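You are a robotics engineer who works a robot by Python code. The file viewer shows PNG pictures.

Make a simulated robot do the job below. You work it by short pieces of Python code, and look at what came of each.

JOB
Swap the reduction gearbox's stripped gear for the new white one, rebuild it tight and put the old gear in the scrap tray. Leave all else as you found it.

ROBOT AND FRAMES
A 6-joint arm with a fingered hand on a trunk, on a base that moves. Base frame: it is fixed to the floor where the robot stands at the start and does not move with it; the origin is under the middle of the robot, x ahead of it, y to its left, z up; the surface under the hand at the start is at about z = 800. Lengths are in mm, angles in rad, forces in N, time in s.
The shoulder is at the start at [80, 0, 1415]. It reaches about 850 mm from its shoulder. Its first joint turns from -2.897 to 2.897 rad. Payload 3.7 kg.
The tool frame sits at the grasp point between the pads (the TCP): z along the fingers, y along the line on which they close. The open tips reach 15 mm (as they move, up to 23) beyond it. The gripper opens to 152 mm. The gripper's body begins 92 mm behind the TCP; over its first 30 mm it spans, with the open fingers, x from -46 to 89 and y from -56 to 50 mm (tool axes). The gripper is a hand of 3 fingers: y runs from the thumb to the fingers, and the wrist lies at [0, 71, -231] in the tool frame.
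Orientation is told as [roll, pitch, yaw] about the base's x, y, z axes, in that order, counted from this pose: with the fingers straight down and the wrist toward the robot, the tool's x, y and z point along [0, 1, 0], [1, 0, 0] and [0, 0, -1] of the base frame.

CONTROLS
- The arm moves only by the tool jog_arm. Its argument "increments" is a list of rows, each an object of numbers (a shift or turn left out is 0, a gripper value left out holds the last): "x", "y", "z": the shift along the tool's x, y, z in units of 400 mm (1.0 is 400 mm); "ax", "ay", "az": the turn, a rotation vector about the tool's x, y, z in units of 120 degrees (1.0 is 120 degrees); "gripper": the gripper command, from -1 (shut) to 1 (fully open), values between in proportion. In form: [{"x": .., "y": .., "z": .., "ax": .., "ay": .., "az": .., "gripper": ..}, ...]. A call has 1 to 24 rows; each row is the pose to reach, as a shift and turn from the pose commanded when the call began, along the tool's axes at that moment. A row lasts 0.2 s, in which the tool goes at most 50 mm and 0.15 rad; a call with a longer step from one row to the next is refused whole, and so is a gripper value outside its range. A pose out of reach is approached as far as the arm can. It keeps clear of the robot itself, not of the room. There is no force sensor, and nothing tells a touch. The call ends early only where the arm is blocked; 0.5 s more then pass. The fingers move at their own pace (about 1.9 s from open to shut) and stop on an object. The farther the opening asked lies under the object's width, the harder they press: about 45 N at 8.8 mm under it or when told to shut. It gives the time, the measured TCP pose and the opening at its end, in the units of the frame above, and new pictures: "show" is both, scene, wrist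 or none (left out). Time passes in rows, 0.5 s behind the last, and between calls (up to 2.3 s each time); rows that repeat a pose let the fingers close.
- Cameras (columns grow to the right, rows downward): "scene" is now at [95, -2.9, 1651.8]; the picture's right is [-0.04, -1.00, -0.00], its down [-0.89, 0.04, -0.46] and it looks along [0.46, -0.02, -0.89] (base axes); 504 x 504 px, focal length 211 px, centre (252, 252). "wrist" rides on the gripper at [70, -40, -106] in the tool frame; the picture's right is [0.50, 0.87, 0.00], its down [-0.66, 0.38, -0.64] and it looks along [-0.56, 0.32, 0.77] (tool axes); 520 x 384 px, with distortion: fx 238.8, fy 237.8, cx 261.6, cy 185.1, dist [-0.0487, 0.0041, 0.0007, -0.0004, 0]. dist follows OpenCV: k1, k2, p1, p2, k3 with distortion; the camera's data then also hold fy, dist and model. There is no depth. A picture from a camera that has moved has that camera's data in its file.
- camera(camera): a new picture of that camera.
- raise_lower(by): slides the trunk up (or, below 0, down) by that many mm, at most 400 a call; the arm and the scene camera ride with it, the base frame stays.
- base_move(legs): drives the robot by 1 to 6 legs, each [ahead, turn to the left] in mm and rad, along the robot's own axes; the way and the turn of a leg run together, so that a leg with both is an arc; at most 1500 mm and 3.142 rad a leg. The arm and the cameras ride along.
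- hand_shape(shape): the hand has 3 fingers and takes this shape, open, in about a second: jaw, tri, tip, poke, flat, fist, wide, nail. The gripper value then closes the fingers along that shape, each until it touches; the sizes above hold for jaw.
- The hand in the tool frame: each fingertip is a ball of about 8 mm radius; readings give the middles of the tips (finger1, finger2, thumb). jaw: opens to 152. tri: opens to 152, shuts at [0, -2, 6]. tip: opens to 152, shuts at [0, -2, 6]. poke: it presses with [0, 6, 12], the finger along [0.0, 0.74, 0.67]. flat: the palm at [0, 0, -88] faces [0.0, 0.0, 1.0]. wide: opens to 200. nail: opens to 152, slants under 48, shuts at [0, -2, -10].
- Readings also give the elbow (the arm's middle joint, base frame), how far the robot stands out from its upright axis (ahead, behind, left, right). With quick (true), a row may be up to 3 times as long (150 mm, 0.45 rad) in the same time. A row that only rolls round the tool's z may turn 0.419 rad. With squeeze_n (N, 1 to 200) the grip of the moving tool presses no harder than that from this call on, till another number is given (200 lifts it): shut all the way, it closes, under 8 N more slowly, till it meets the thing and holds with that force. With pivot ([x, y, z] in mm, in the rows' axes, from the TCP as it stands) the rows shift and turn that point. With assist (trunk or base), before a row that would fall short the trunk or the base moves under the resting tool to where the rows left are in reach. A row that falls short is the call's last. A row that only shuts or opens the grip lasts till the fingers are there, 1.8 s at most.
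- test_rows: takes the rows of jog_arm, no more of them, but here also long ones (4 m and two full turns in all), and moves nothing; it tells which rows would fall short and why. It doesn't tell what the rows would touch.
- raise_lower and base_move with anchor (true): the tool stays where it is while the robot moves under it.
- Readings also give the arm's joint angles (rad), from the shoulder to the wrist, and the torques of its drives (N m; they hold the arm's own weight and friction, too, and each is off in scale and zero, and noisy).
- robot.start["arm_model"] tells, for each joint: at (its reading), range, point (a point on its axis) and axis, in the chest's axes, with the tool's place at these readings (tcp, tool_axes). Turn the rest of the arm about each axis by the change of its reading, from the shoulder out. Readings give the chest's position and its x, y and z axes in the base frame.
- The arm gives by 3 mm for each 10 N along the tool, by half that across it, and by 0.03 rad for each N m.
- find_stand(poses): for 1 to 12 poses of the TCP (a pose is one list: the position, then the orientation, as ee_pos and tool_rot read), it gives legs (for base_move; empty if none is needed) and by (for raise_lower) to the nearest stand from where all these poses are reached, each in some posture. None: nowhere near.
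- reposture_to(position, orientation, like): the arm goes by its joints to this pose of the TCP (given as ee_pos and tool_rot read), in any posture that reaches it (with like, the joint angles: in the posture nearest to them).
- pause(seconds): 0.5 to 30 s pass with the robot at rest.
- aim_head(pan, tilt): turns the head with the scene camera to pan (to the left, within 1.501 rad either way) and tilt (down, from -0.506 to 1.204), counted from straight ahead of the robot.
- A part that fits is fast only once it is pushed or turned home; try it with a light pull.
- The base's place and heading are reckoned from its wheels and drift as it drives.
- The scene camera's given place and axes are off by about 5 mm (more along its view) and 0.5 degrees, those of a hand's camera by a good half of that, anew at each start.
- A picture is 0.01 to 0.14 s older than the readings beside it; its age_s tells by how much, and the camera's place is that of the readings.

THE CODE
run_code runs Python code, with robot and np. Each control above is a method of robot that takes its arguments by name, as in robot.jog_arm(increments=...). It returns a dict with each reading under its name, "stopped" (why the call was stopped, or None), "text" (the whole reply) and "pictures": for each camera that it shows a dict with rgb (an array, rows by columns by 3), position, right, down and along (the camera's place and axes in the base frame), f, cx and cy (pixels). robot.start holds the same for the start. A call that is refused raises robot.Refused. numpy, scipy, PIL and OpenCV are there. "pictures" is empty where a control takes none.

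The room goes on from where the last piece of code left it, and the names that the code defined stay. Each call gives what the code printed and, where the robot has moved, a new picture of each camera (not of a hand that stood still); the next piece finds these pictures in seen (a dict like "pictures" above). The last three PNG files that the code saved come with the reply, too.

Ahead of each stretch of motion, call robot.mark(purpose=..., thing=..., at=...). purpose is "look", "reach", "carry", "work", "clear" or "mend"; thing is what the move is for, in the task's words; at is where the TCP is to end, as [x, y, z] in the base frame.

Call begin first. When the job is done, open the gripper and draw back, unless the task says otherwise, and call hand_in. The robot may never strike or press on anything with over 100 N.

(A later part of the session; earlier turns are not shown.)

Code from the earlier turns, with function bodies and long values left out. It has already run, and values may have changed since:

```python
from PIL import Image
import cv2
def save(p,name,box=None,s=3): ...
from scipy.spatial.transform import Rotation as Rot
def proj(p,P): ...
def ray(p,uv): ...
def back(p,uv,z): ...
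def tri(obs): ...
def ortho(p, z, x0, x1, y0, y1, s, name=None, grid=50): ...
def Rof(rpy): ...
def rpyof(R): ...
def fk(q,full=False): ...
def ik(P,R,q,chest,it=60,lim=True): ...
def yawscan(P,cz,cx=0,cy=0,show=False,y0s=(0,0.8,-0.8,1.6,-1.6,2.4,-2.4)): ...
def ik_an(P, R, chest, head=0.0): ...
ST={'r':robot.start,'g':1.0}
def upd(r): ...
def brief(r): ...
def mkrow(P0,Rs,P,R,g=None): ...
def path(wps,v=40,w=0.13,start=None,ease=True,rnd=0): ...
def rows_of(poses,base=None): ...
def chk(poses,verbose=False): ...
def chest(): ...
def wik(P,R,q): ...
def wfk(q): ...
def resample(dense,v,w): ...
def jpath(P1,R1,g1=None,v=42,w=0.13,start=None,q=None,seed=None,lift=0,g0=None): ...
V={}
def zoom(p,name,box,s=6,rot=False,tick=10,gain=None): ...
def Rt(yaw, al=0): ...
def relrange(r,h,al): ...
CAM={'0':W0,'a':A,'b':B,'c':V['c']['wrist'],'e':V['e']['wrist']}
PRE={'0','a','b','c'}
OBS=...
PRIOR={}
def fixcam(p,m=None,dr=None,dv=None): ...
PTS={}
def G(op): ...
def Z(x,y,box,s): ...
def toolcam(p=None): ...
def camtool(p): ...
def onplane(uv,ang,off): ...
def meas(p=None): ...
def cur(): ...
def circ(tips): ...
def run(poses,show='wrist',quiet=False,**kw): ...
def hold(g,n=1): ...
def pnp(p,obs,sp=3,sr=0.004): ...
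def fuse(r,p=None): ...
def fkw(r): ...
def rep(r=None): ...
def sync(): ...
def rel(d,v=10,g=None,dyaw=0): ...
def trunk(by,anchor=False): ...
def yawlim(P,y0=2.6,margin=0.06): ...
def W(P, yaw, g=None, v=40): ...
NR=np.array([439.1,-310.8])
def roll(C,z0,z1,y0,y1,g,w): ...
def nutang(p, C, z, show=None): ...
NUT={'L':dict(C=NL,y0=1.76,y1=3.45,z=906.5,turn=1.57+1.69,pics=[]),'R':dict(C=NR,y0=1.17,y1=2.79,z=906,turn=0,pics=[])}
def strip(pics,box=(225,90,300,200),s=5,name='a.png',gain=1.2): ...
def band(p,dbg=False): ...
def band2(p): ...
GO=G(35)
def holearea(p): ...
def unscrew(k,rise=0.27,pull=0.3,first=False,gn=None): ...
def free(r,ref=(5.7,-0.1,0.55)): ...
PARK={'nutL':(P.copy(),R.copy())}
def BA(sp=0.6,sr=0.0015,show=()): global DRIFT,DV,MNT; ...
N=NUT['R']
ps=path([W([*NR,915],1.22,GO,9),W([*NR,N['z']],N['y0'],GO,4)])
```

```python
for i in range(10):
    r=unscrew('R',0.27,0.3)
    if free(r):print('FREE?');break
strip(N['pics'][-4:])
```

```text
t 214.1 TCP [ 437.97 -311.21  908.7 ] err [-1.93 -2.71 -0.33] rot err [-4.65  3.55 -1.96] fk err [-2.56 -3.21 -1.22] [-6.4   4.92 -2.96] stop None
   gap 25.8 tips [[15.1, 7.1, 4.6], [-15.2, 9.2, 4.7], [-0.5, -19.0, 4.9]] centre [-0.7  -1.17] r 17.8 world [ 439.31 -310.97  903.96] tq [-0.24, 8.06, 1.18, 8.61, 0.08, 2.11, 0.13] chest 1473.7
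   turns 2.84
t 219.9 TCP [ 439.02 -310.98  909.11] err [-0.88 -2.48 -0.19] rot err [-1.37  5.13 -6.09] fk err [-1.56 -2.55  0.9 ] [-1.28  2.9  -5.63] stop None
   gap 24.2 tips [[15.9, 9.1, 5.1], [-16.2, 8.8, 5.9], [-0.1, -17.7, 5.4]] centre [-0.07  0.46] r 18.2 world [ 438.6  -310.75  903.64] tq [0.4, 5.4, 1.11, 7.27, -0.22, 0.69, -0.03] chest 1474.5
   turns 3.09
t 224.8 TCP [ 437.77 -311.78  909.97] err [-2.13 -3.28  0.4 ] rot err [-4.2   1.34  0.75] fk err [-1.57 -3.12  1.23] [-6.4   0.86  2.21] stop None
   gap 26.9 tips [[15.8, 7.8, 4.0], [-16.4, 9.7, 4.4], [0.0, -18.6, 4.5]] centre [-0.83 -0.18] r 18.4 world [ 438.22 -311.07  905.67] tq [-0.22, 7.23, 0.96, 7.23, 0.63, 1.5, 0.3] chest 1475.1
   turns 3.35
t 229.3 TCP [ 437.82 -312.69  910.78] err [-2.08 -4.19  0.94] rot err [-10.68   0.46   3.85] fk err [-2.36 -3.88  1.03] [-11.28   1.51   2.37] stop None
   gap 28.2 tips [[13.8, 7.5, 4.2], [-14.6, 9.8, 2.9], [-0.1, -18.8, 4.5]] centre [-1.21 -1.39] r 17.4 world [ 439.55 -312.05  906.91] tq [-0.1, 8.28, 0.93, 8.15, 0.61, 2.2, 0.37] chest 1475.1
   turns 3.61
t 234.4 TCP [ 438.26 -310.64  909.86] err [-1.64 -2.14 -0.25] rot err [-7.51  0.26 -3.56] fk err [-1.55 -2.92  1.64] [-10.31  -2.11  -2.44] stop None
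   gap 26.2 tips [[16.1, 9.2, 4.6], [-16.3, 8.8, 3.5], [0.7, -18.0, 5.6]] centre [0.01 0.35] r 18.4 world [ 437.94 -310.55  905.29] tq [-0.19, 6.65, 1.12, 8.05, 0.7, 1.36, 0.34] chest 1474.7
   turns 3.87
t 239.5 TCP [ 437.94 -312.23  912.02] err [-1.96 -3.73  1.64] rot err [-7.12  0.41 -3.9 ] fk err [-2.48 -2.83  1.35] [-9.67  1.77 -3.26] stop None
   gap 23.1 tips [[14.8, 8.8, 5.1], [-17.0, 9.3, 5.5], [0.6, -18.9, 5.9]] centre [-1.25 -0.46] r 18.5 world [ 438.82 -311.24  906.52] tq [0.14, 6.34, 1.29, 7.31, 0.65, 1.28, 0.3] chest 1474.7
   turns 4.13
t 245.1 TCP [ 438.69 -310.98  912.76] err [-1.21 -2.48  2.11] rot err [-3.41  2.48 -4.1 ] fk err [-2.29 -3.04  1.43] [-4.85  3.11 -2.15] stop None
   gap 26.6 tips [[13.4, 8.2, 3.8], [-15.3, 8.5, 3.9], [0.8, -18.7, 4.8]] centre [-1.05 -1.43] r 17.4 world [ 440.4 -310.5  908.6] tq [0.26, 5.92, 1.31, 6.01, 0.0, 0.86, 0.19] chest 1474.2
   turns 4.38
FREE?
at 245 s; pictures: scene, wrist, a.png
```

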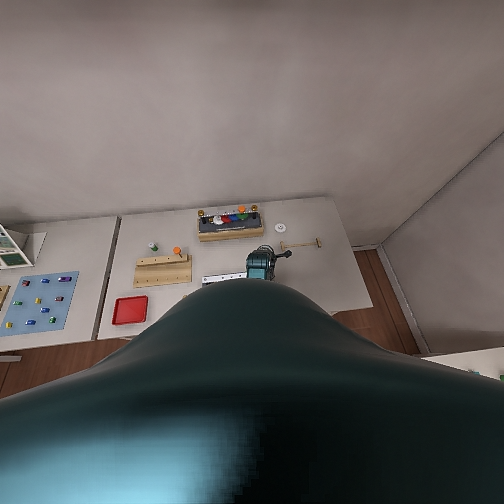

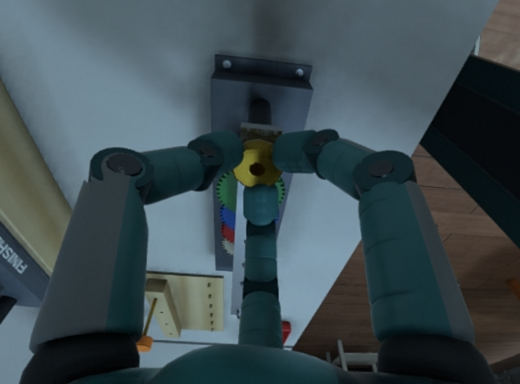

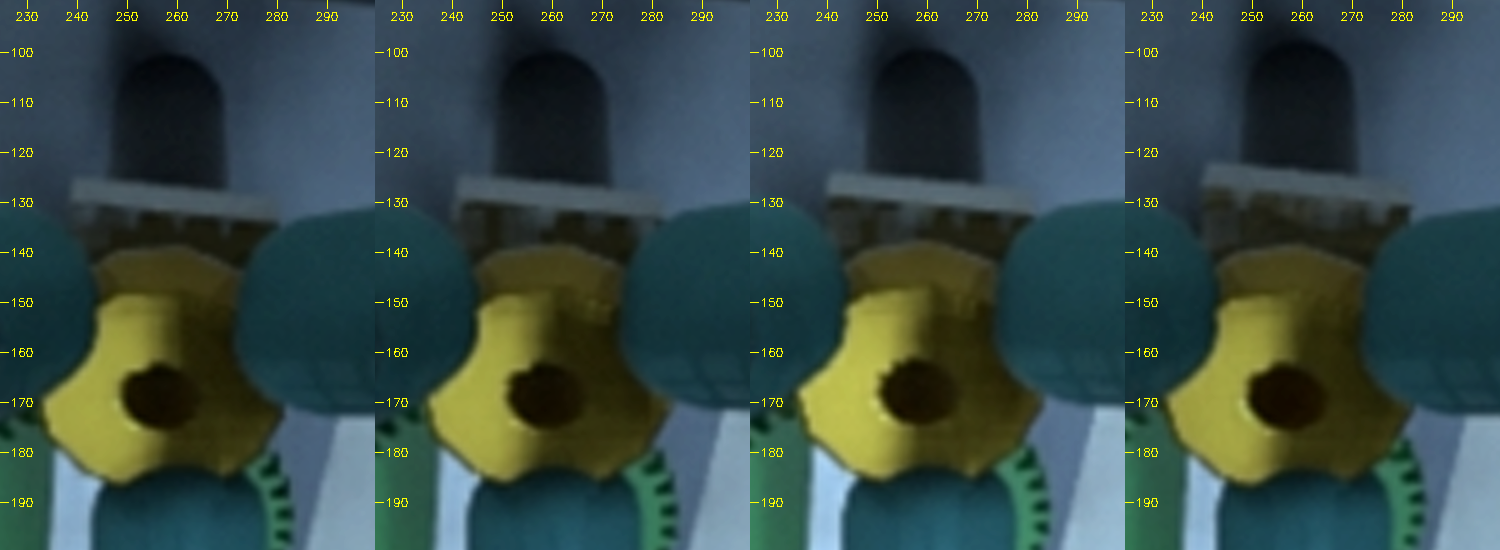

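```python
N['off']=(ST['cmd'],ST['pic'])
PR=np.array([536.,-322.])
robot.mark(purpose='carry',thing='right brass nut, to the table',at=[*PR,815])
r=run(rel([0,0,3],1.5))
if free(r):
    r=run(rel([0,0,20],8));V['aa']=ST['pic']
    ps=path([W([505,-318,928],2.72),W([532,-321,895],2.7),W([*PR,850],2.7),W([*PR,825],2.7,None,13),W([*PR,815],2.7,None,4)])
    print(chk(ps));zoom(V['aa'],'a.png',(190,30,330,200),6,gain=1.6)
```

```text
t 246.1 TCP [ 438.83 -309.81  914.56] err [-1.07 -1.31  0.91] rot err [-3.65  3.63 -5.22] fk err [-2.44 -1.31  0.7 ] [-2.63  3.84 -3.86] stop None
   gap 26.5 tips [[13.4, 8.2, 3.8], [-15.3, 8.5, 3.9], [0.8, -18.7, 4.8]] centre [-1.05 -1.43] r 17.4 world [ 440.53 -309.32  910.4 ] tq [0.56, 5.0, 1.21, 5.85, -0.03, 0.61, 0.01] chest 1474.2
t 247.2 TCP [ 437.53 -309.91  935.65] err [-2.37 -1.41  2.  ] rot err [-3.7   2.83 -4.89] fk err [-2.19 -1.62  1.28] [-4.08  2.05 -3.8 ] stop None
   gap 26.5 tips [[13.4, 8.2, 3.8], [-15.3, 8.5, 3.9], [0.8, -18.7, 4.8]] centre [-1.05 -1.43] r 17.4 world [ 439.24 -309.43  931.48] tq [0.42, 5.39, 1.23, 6.01, -0.05, 0.53, 0.02] chest 1474.1
([], np.float64(0.13), array([ 0.1 ,  0.27,  0.  ,  1.01, -0.36, -0.64, -2.59]))
at 247 s; pictures: scene, wrist, a.png
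```

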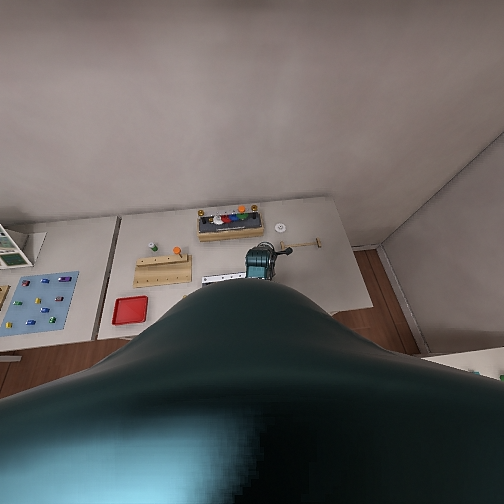

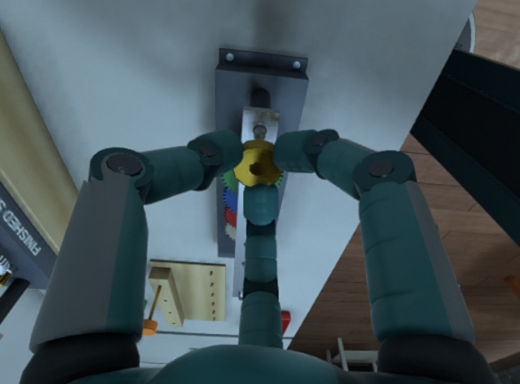

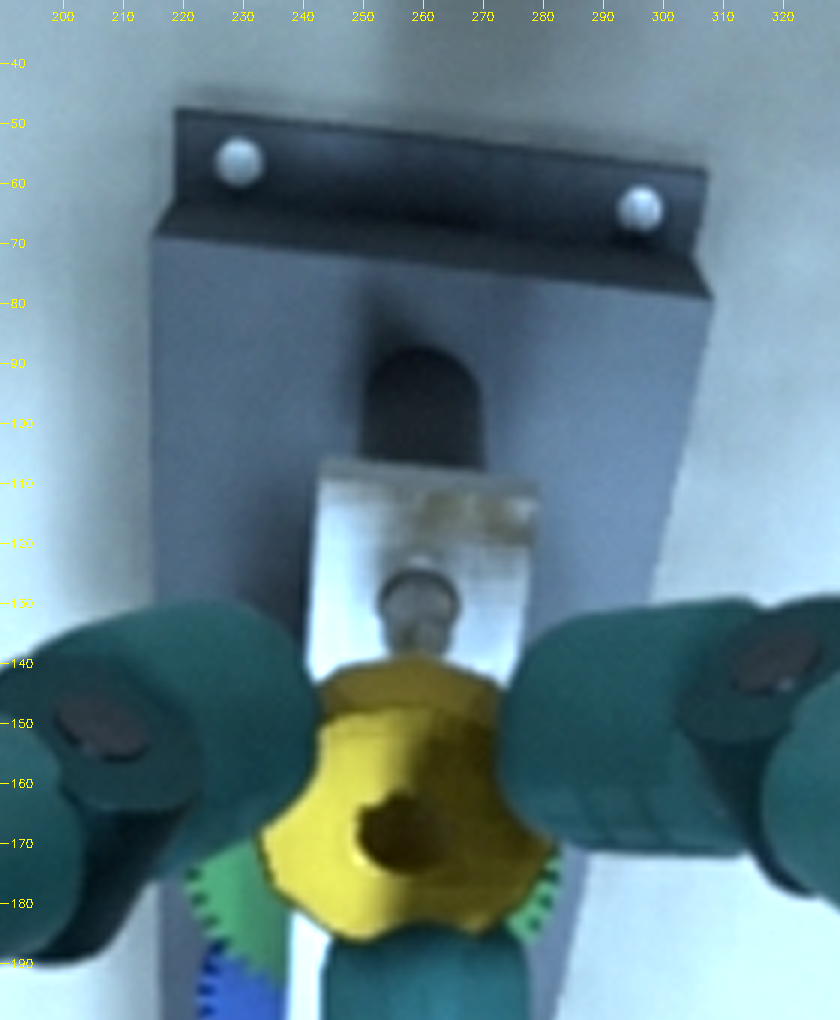

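```python
BIAS=np.array([-1.5,-2.0,1.0])
ps=path([W([505,-318,928],2.72),W([532,-321,895],2.7),W([*PR,850],2.7),W([*PR,825],2.7,None,13),W([*PR,815],2.7,None,4)])
r=run(ps);V['ab']=ST['pic']
```

```text
t 250.7 TCP [ 535.9  -322.58  815.68] err [-1.6  -2.58  1.68] rot err [-1.03 -2.04  1.21] fk err [-2.07 -3.43  0.92] [-2.17 -0.51  1.97] stop None
   gap 27.2 tips [[13.4, 8.2, 3.8], [-15.3, 8.5, 3.9], [-0.3, -20.1, 4.5]] centre [-1.06 -2.27] r 17.9 world [ 538.42 -322.57  811.62] tq [0.32, 8.97, 1.21, 4.31, -0.08, 0.48, 0.06] chest 1474.2
at 251 s; pictures: scene, wrist
```

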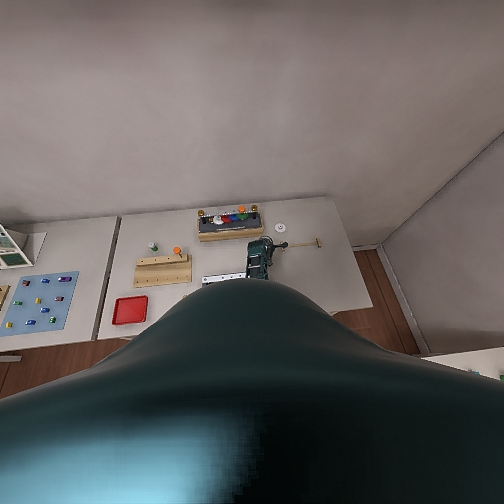

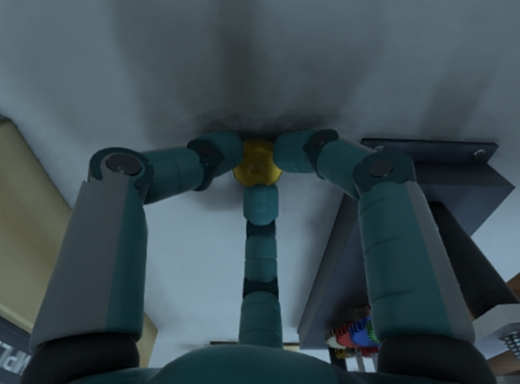

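```python
robot.mark(purpose='clear',thing='right brass nut',at=[*PR,850])
P,R=ST['cmd'];PARK['nutR']=(P.copy(),R.copy())
r=run([(P+[0,0,0.8],R,ST['g']),(P+[0,0,0.8],R,G(42))]);V['ac']=ST['pic']
U=np.array([NR[0]-424.8,NR[1]+76.6]);U/=np.linalg.norm(U);NV=np.array([-U[1],U[0]]);TH=np.arctan2(NV[1],NV[0]);print(U,NV,TH)
YAW=TH+2*np.pi/3
BC=(np.array([424.8,-76.6])+NR)/2;BG=BC+7*NV;print(BC,BG,YAW)
robot.mark(purpose='reach',thing='bridge plate',at=[*BG,894])
ps=path([W([*PR,850],2.7,None,20),W([528,-312,910],2.6),W([500,-275,935],2.45,G(55)),W([*BG,928],YAW,G(72))])
print(chk(ps))
r=run(ps);V['ad']=ST['pic']
zoom(V['ac'],'a.png',(200,90,330,210),5,gain=1.8)
zoom(ST['pic'],'b.png',(110,0,410,300),4,gain=1.4);
```

```text
t 252.4 TCP [ 535.72 -322.35  814.65] err [-1.78 -2.35 -0.15] rot err [ 0.14 -0.1   0.21] fk err [-2.4  -3.39 -0.29] [-2.05  0.49  1.97] stop None
   gap 40.3 tips [[20.0, 10.9, 4.0], [-19.5, 11.3, 3.9], [0.8, -25.1, 4.1]] centre [ 0.12 -1.62] r 23.5 world [ 537.14 -323.14  810.65] tq [0.54, 9.12, 0.84, 5.58, -0.07, 0.46, 0.02] chest 1474.1
[ 0.06 -1.  ] [1.   0.06] 0.060957250089574117
[ 431.95 -193.75] [ 438.94 -193.32] 2.1553523524827694
([], np.float64(0.17), array([-0.39,  0.05,  0.  ,  1.74, -0.68, -1.61, -1.86]))
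t 254.8 TCP [ 438.67 -193.37  926.63] err [-1.77 -2.04 -0.37] rot err [-6.34  2.75 -8.75] fk err [-1.12 -3.16  0.19] [-7.3   1.47 -9.33] stop None
   gap 71.3 tips [[38.3, 22.9, 6.3], [-37.9, 21.1, 6.0], [1.0, -44.3, 6.8]] centre [ 0.72 -0.2 ] r 44.1 world [ 438.17 -193.95  920.26] tq [0.54, 6.59, 0.8, 5.06, -0.39, 0.05, 0.01] chest 1474.2
at 255 s; pictures: scene, wrist, a.png, b.png
```

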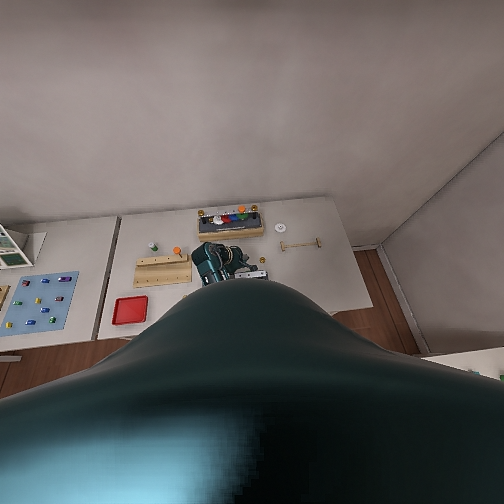

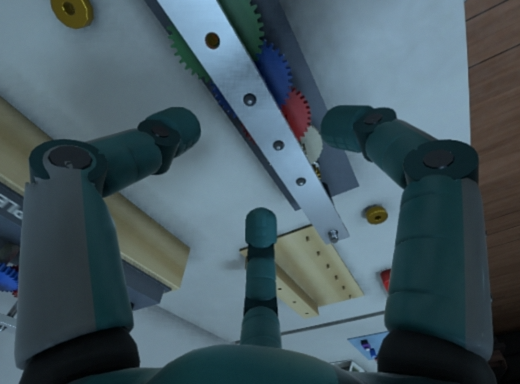

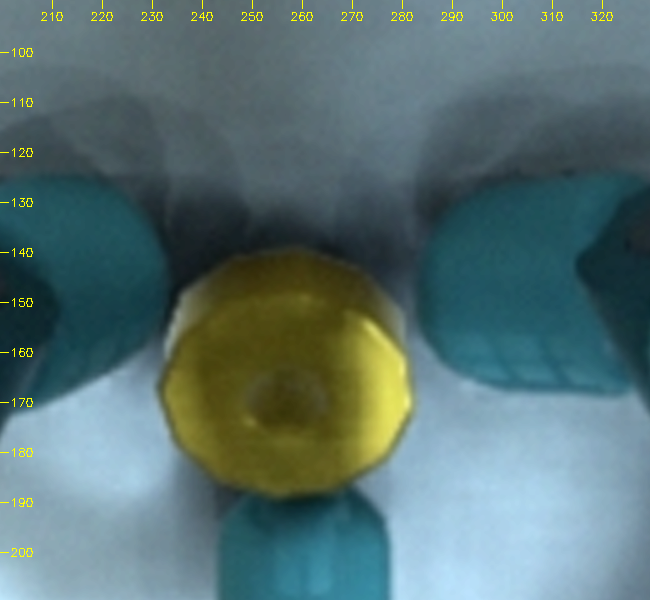

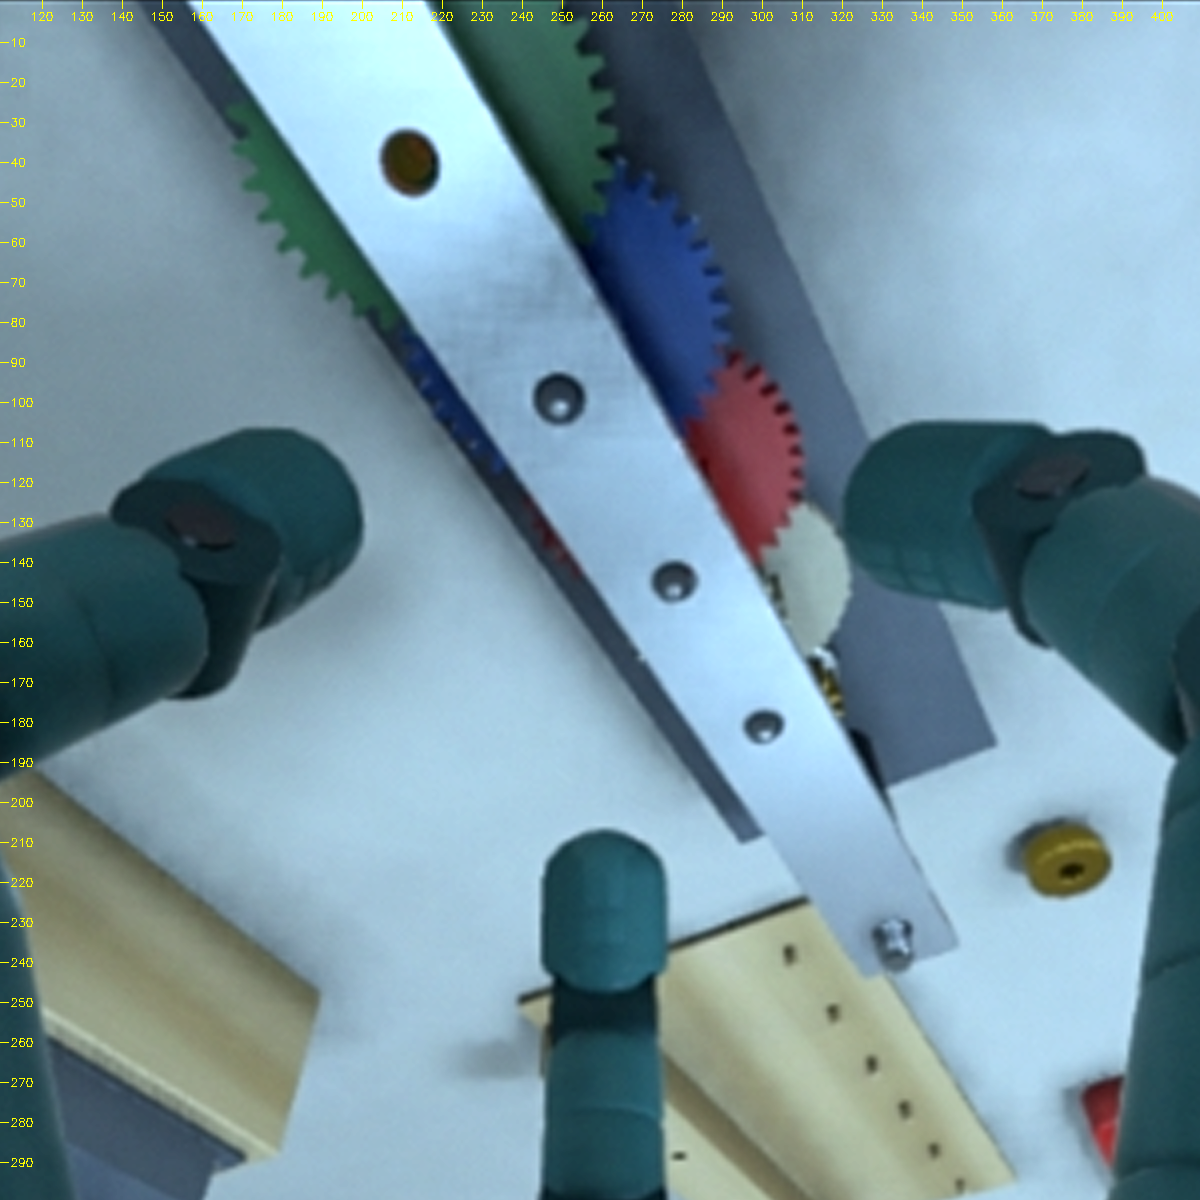

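```python
b=(110,0);s=4
CAM['ad']=V['ad'];OBS['ad']={n:Z(*p,b,s) for n,p in dict(s4=(410,163),s3=(559,398),s2=(674,581),s1=(763,725),bFL=(997,744),bBL=(741,843),peg1=(790,954),plL=(321,993)).items()}
CAM['aa']=V['aa'];OBS['aa']={n:Z(*p,(190,30),6) for n,p in dict(scB=(239,162),scF=(640,209),flB=(176,108),bBR=(153,236)).items()}
PRIOR['nutR']=(np.array([439.1,-311.1,903.]),np.array([0.4,0.4,10]))
BA(show=('nutL','nutR','s1','s2','s3','s4','bBL','bFL','bBR'))
def cam(k): return fixcam(CAM[k],dr=DRIFT if k in PRE else None,dv=DV[k])
def overlay(c,name,box,s,circles=(),pts=(),gain=1.4):
    im=zoom(c,None,box,s,gain=gain)
    t=np.linspace(0,2*np.pi,73)
    for (x,y,z,rad) in circles:
        uv=proj(c,np.c_[x+rad*np.cos(t),y+rad*np.sin(t),np.full_like(t,z)]);q=((uv-box[:2]+0.5)*s)
        for a in q: cv2.circle(im,(int(a[0]),int(a[1])),1,(255,255,0),-1)
    for p in pts:
        a=(proj(c,p)[0]-box[:2]+0.5)*s;cv2.drawMarker(im,(int(a[0]),int(a[1])),(255,0,255),cv2.MARKER_CROSS,10,1)
    if name:Image.fromarray(im).save(name)
    return im
SH=[PTS[n][:2].copy() for n in('s1','s2','s3','s4')]
WZ=[837,849,861,873]
overlay(cam('ad'),'a.png',(160,0,340,190),6,[(*SH[i],WZ[i],28.5) for i in range(4)])
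overlay(cam('b'),'b.png',(215,80,365,180),8,[(*SH[i],WZ[i],28.5) for i in range(4)])
overlay(cam('y'),'c.png',(290,90,480,190),7,[(*SH[i],WZ[i],28.5) for i in range(4)]);
```

```text
mount [0.94 1.42 4.21] [-0.88 -3.52  1.73] sd [0.29 0.99 1.1 ] [1.5  1.6  1.42] drift [ 4.72 -1.16 -6.32] cost 50.1
  nutL [424.74 -76.77 903.57] [0.28 0.41 1.4 ]
  nutR [ 439.07 -311.14  901.84] [0.32 0.29 1.62]
  s1 [ 429.03 -147.46  891.06] [0.26 0.39 1.37]
  s2 [ 431.15 -183.52  891.08] [0.31 0.66 1.53]
  s3 [ 433.27 -219.45  891.07] [0.31 0.5  1.52]
  s4 [ 435.67 -255.13  889.6 ] [0.41 0.47 1.83]
  bBL [464.22 -48.98 821.41] [0.45 0.96 1.69]
  bFL [384.   -59.49 826.13] [0.37 1.5  1.93]
  bBR [ 479.81 -328.4   826.39] [0.64 0.36 2.04]
  view r {'plL': [0.4, -1.6]}
at 255 s; pictures: a.png, b.png, c.png
```

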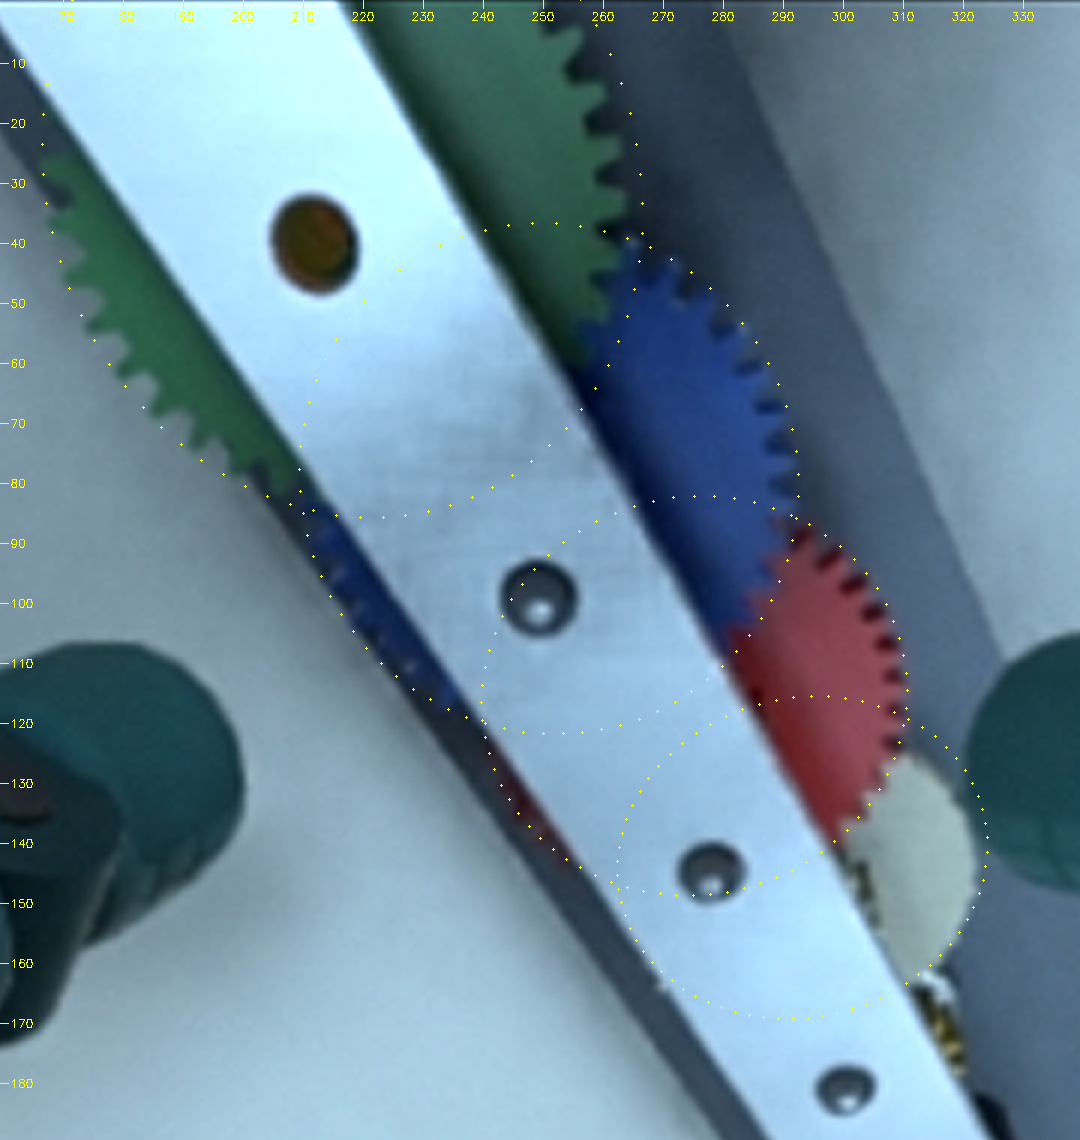

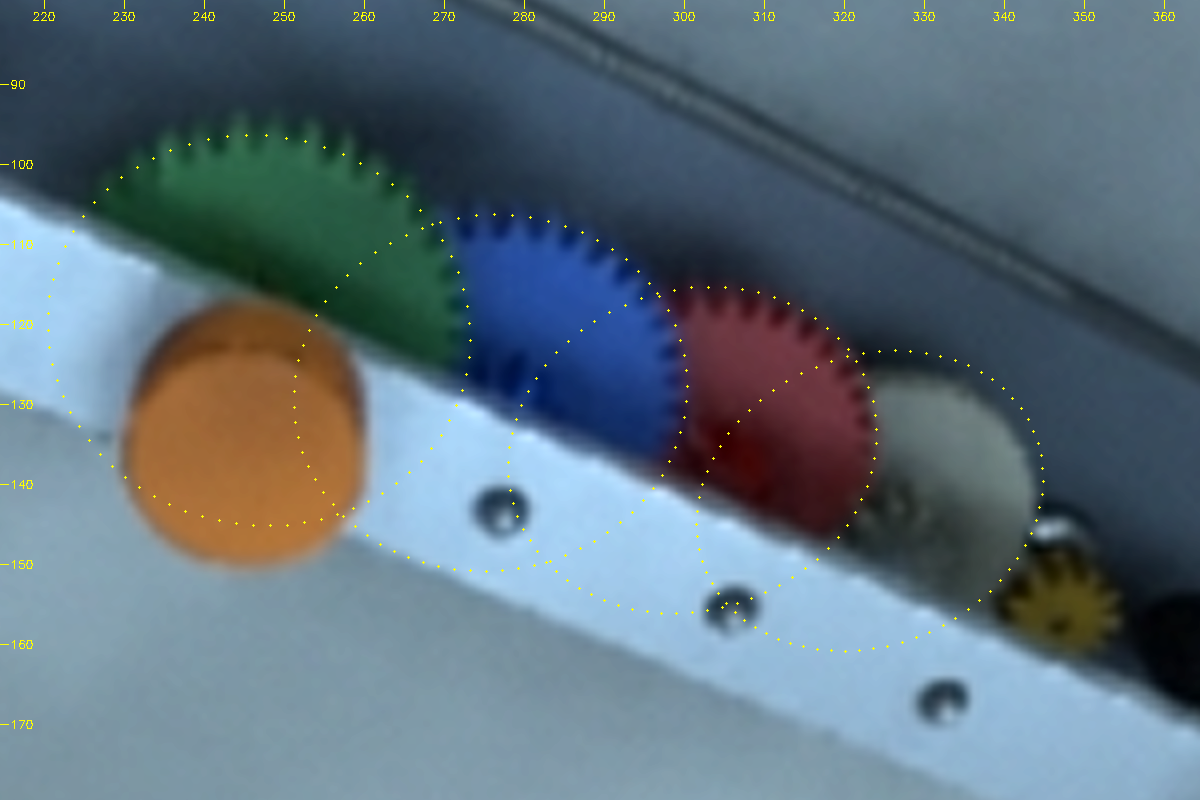

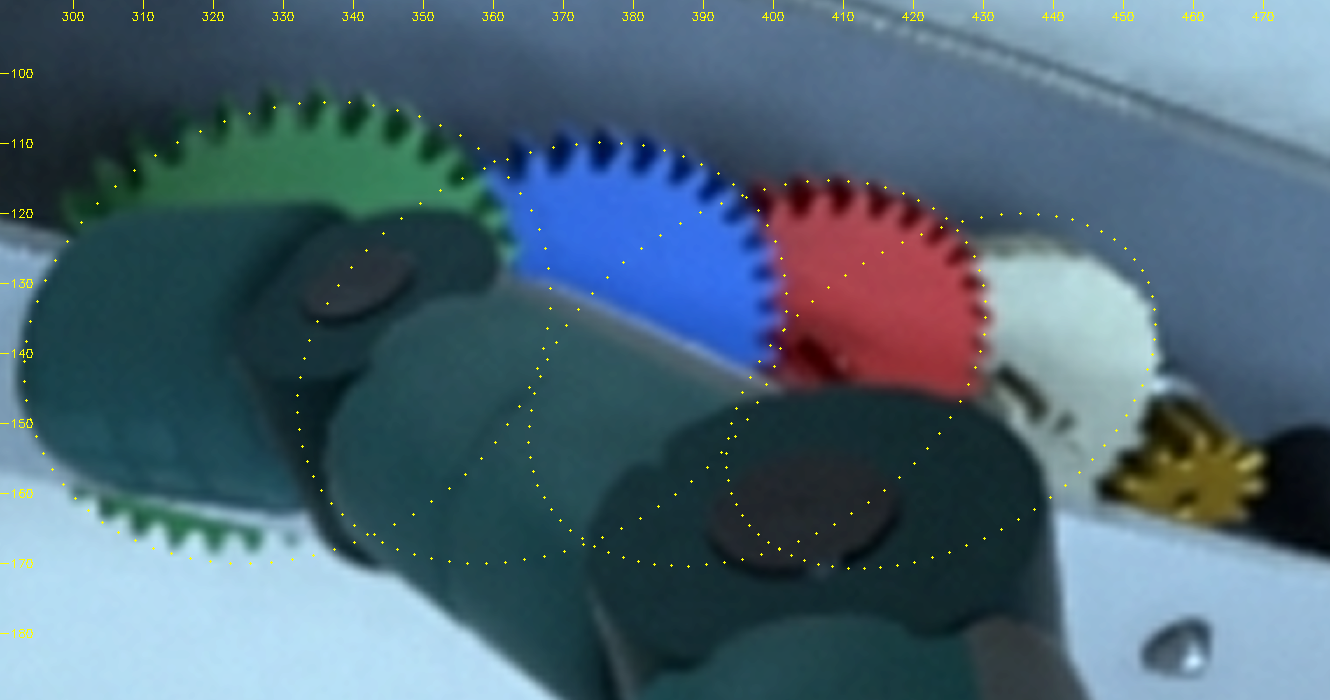

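```python
BIAS=np.array([-1.4,-2.4,0.]);RB=Rot.from_rotvec([-0.005,0.002,-0.005]).as_matrix()
ps=path([W([*BG,905],YAW,G(70),12),W([*BG,894.5],YAW,G(68),5)])
r=run(ps);V['ae']=ST['pic']
r=run(hold(G(33)),squeeze_n=200);V['af']=ST['pic'];BR_GRASP=ST['cmd']
strip([V['ae'],V['af']],(150,40,370,280),3.4,gain=1.4)
```

```text
t 256.2 TCP [ 439.36 -192.72  894.42] err [-0.98 -1.79 -0.08] rot err [-7.31  5.27 -7.65] fk err [-0.87 -2.45 -0.06] [-6.98  3.3  -8.32] stop None
   gap 67.8 tips [[35.9, 21.1, 7.5], [-36.8, 21.1, 6.0], [-0.2, -42.4, 5.4]] centre [-0.45 -0.25] r 42.2 world [ 439.85 -192.69  888.12] tq [0.5, 5.92, 1.12, 5.28, -0.48, 0.1, 0.02] chest 1474.2
t 257.6 TCP [ 439.65 -192.57  894.43] err [-0.69 -1.64 -0.07] rot err [-7.64  3.47 -7.63] fk err [-1.62 -2.04 -0.17] [-6.99  3.29 -6.32] stop None
   gap 32.6 tips [[23.2, 12.9, 6.1], [-17.0, 9.9, 4.3], [-0.5, -20.5, 3.5]] centre [3.84 1.53] r 22.5 world [ 435.6  -193.41  889.81] tq [0.34, 5.94, 1.36, 5.06, -0.34, -0.26, -0.1] chest 1474.2
at 258 s; pictures: scene, wrist, a.png
```

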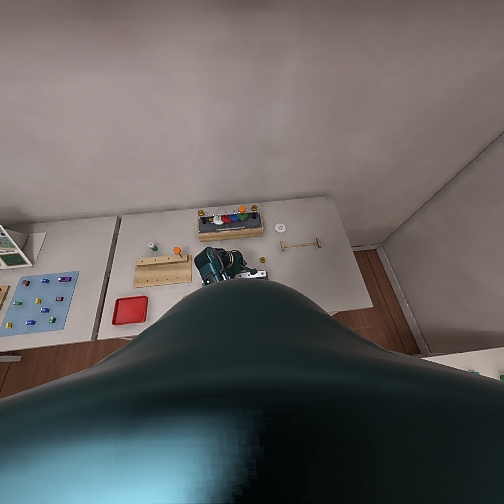

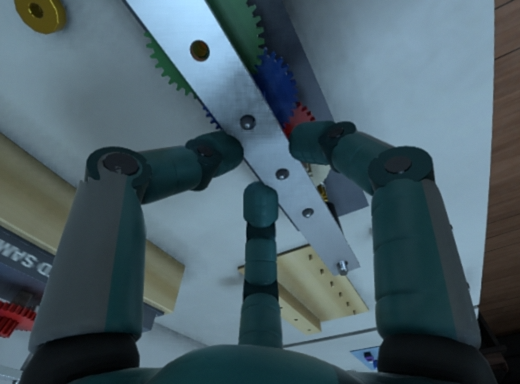

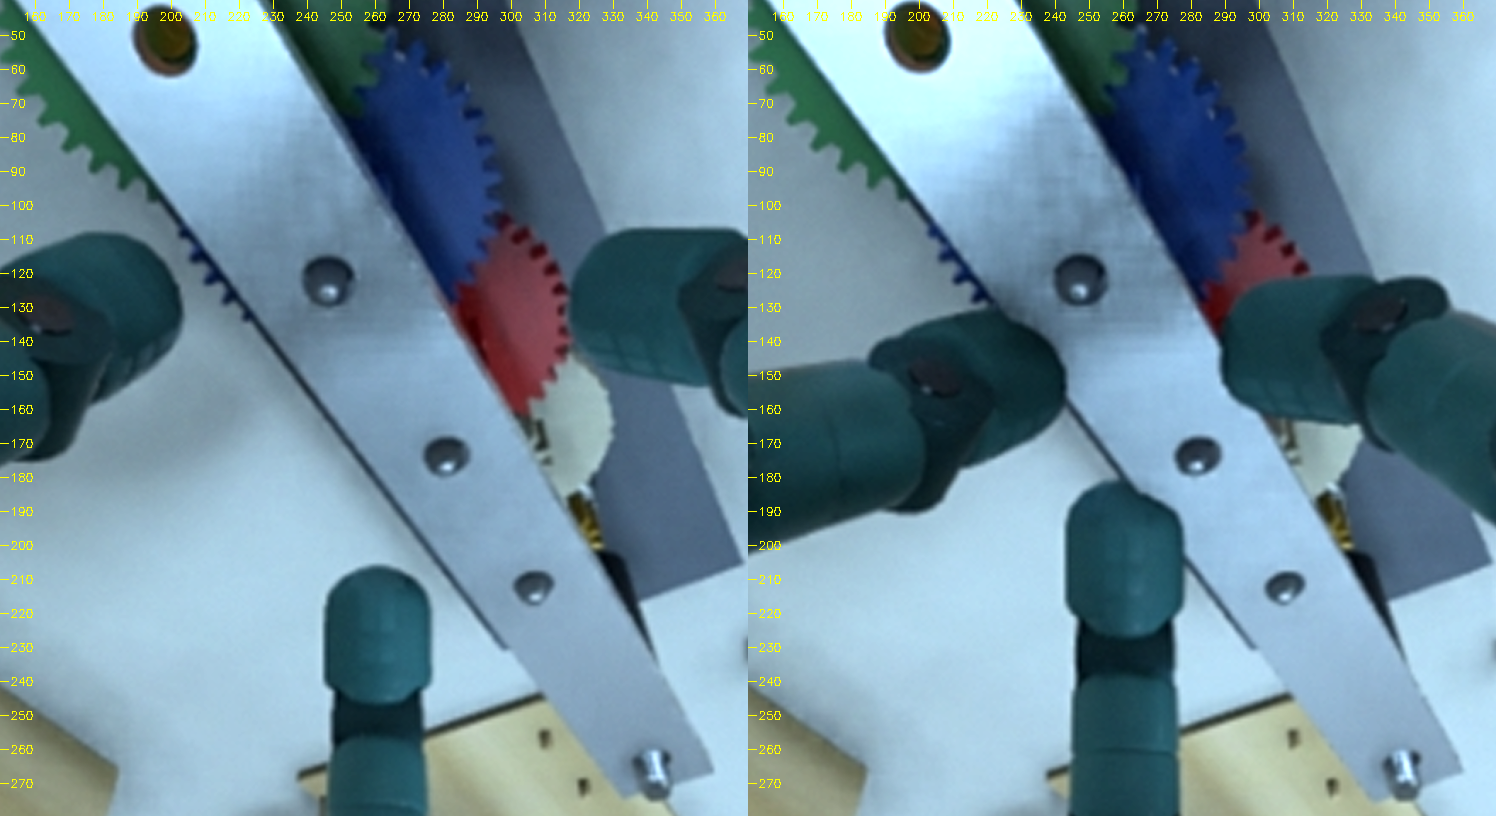

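```python
robot.mark(purpose='carry',thing='bridge plate',at=list(ST['cmd'][0]+[0,0,6]))
r=run(rel([0,0,6],2));V['ag']=ST['pic']
strip([V['af'],V['ag']],(150,30,380,290),3.3,gain=1.4)
```

```text
t 258.7 TCP [ 438.74 -193.77  900.16] err [-1.6  -2.85 -0.34] rot err [-7.59  3.54 -8.31] fk err [-1.39 -2.07  0.37] [-7.11  2.53 -8.17] stop None
   gap 34.2 tips [[21.9, 13.2, 6.4], [-18.5, 10.8, 3.7], [-0.1, -20.6, 4.0]] centre [2.3 1.9] r 22.6 world [ 435.77 -193.46  895.46] tq [0.27, 6.19, 1.1, 5.78, -0.5, 0.11, -0.01] chest 1474.1
at 259 s; pictures: scene, wrist, a.png
```

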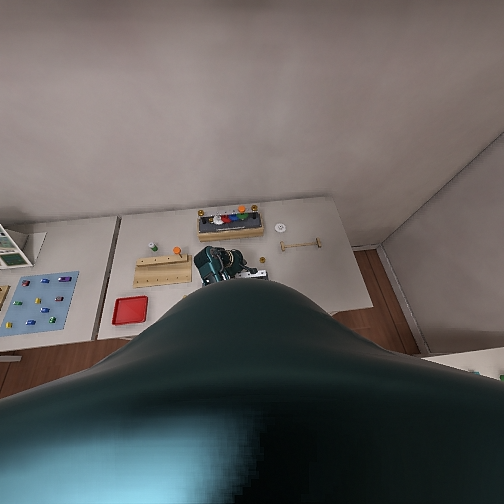

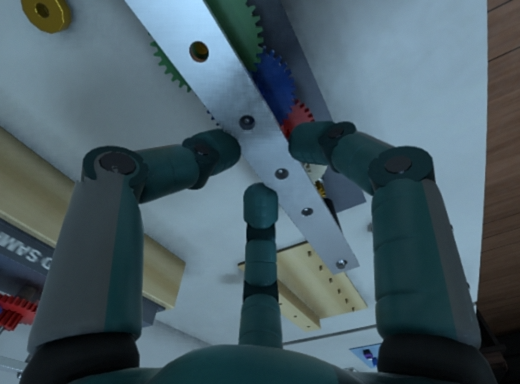

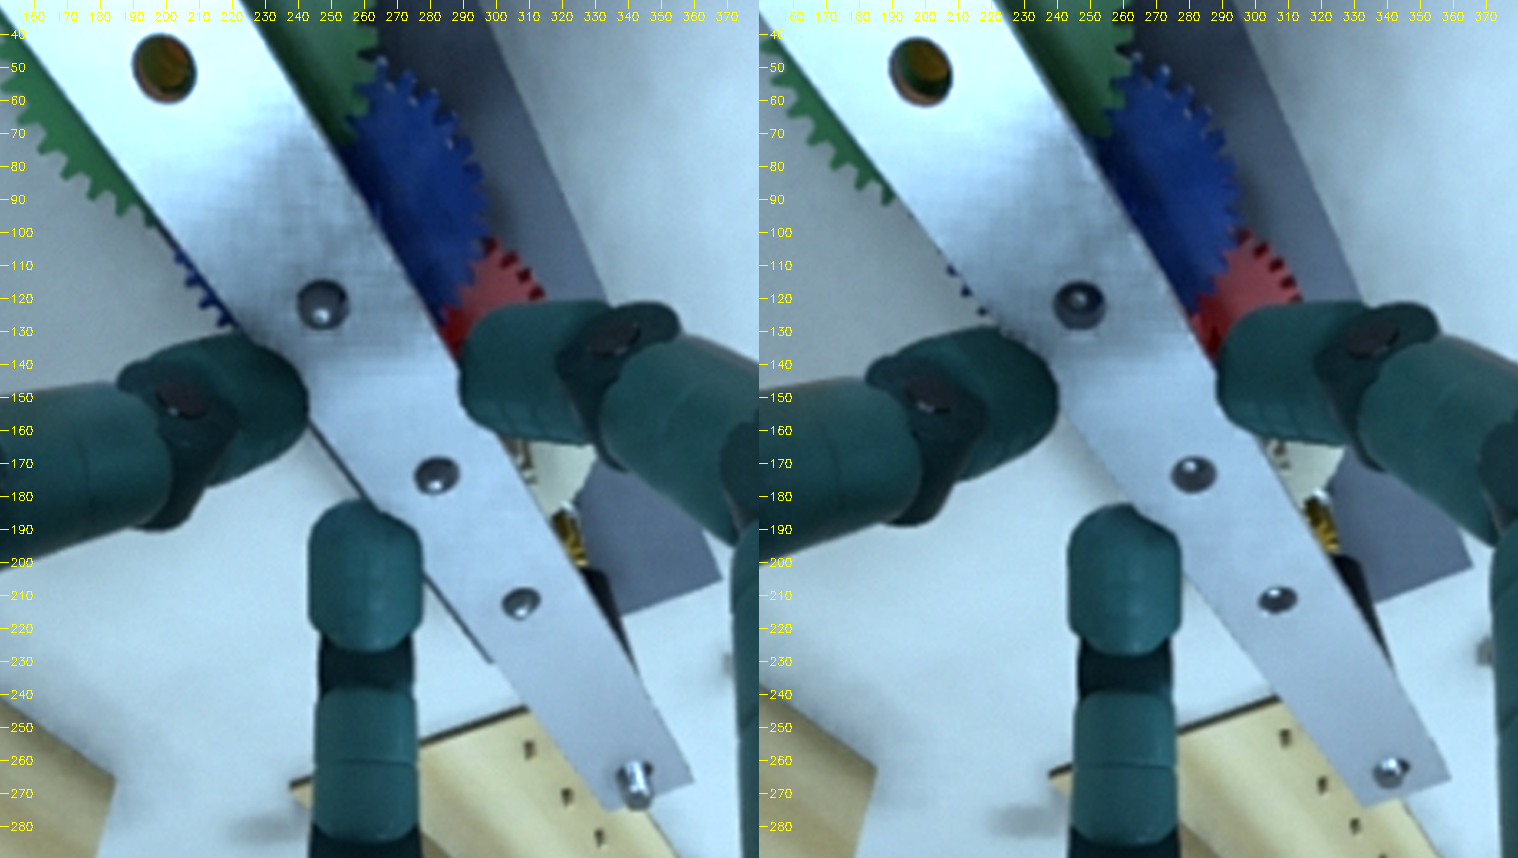

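```python
robot.mark(purpose='carry',thing='bridge plate',at=list(ST['cmd'][0]+[0,0,30]))
P,R=ST['cmd']
r=run(path([(P+[0,0,9],R,None,3),(P+[0,0,30],R,None,8)]));V['ah']=ST['pic']
strip([V['ag'],V['ah']],(150,30,380,290),3.3,gain=1.4)
```

```text
t 260.4 TCP [ 440.23 -192.81  931.59] err [-0.11 -1.89  1.09] rot err [-6.85  1.7  -0.59] fk err [-1.53 -1.74  0.29] [-6.43  3.26  1.7 ] stop None
   gap 34.6 tips [[20.8, 12.0, 6.3], [-20.6, 11.9, 4.8], [0.3, -24.0, 5.3]] centre [ 0.13 -0.07] r 23.9 world [ 440.16 -192.95  926.12] tq [0.51, 6.55, 1.08, 5.08, -0.48, 0.28, 0.11] chest 1474.2
at 260 s; pictures: scene, wrist, a.png
```

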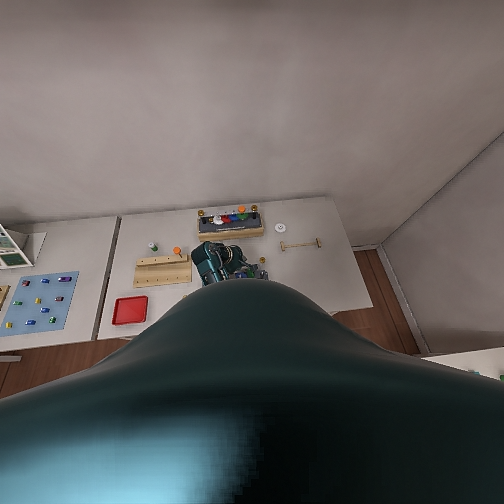

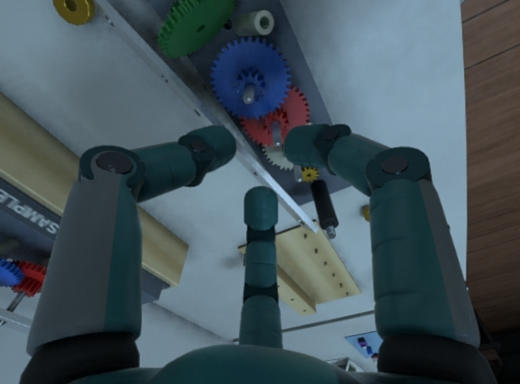

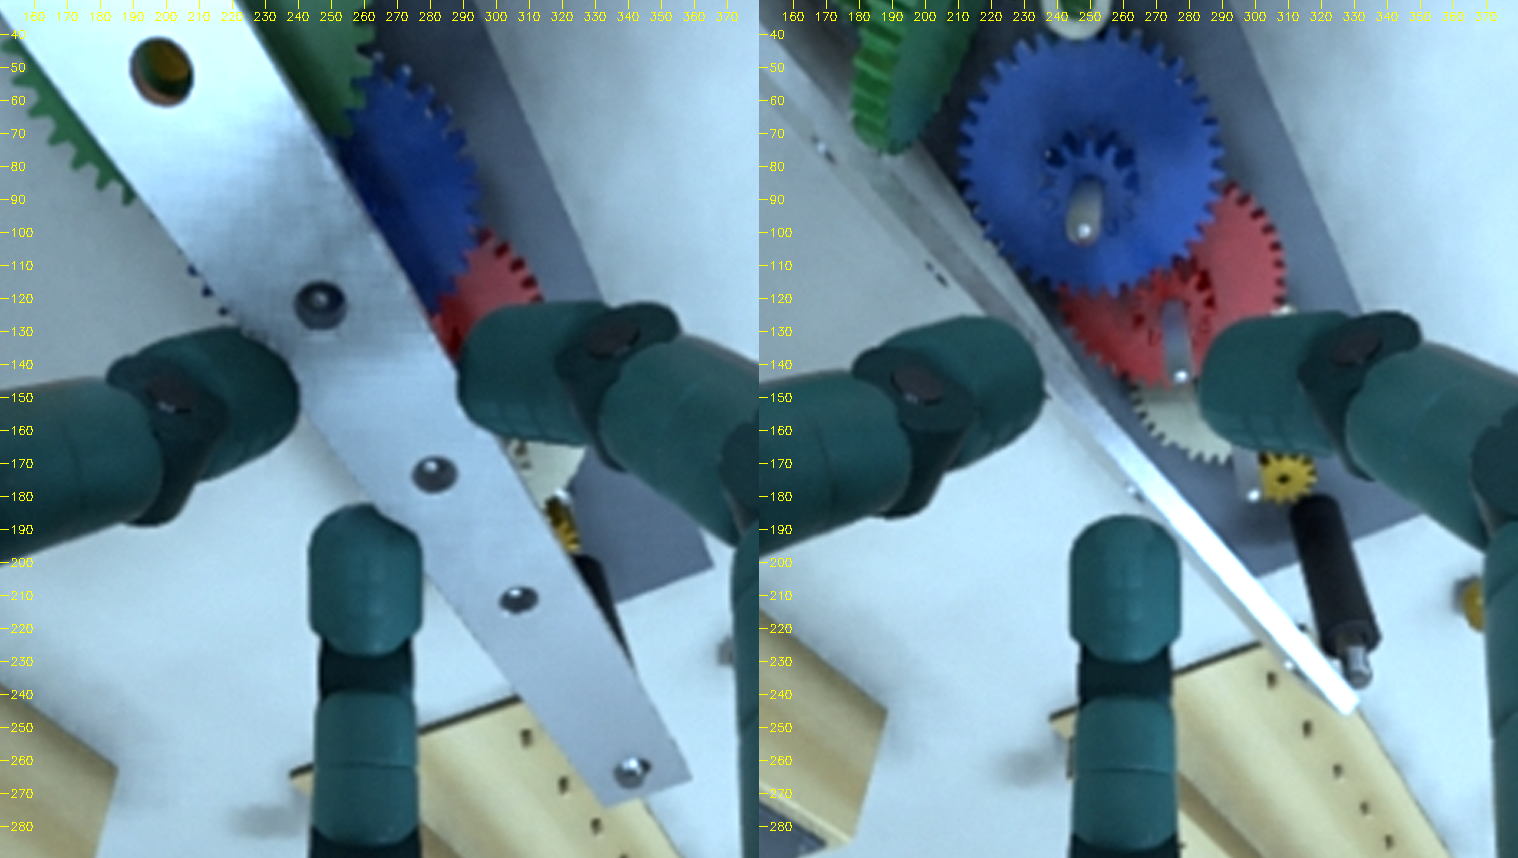

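```python
r=upd(robot.pause(seconds=1.5));rep(r);V['ai']=ST['pic']
sc=robot.camera(camera='scene')['pictures']['scene']
zoom(V['ai'],'a.png',(0,0,400,300),3.6,gain=1.5)
zoom(sc,'b.png',(170,190,340,300),8);
```

```text
t 262.3 TCP [ 440.28 -192.77  931.12] err [-0.06 -1.85  0.62] rot err [-7.43  3.   -0.62] fk err [-1.22 -1.62  0.35] [-6.43  3.26  1.7 ] stop None
   gap 32.3 tips [[22.0, 12.8, 5.9], [-20.9, 12.2, 6.0], [0.0, -24.8, 6.0]] centre [0.72 0.01] r 24.8 world [ 439.66 -193.18  925.16] tq [0.72, 6.49, 0.98, 5.33, -0.48, 0.15, 0.07] chest 1474.2
at 262 s; pictures: scene, wrist, a.png, b.png
```

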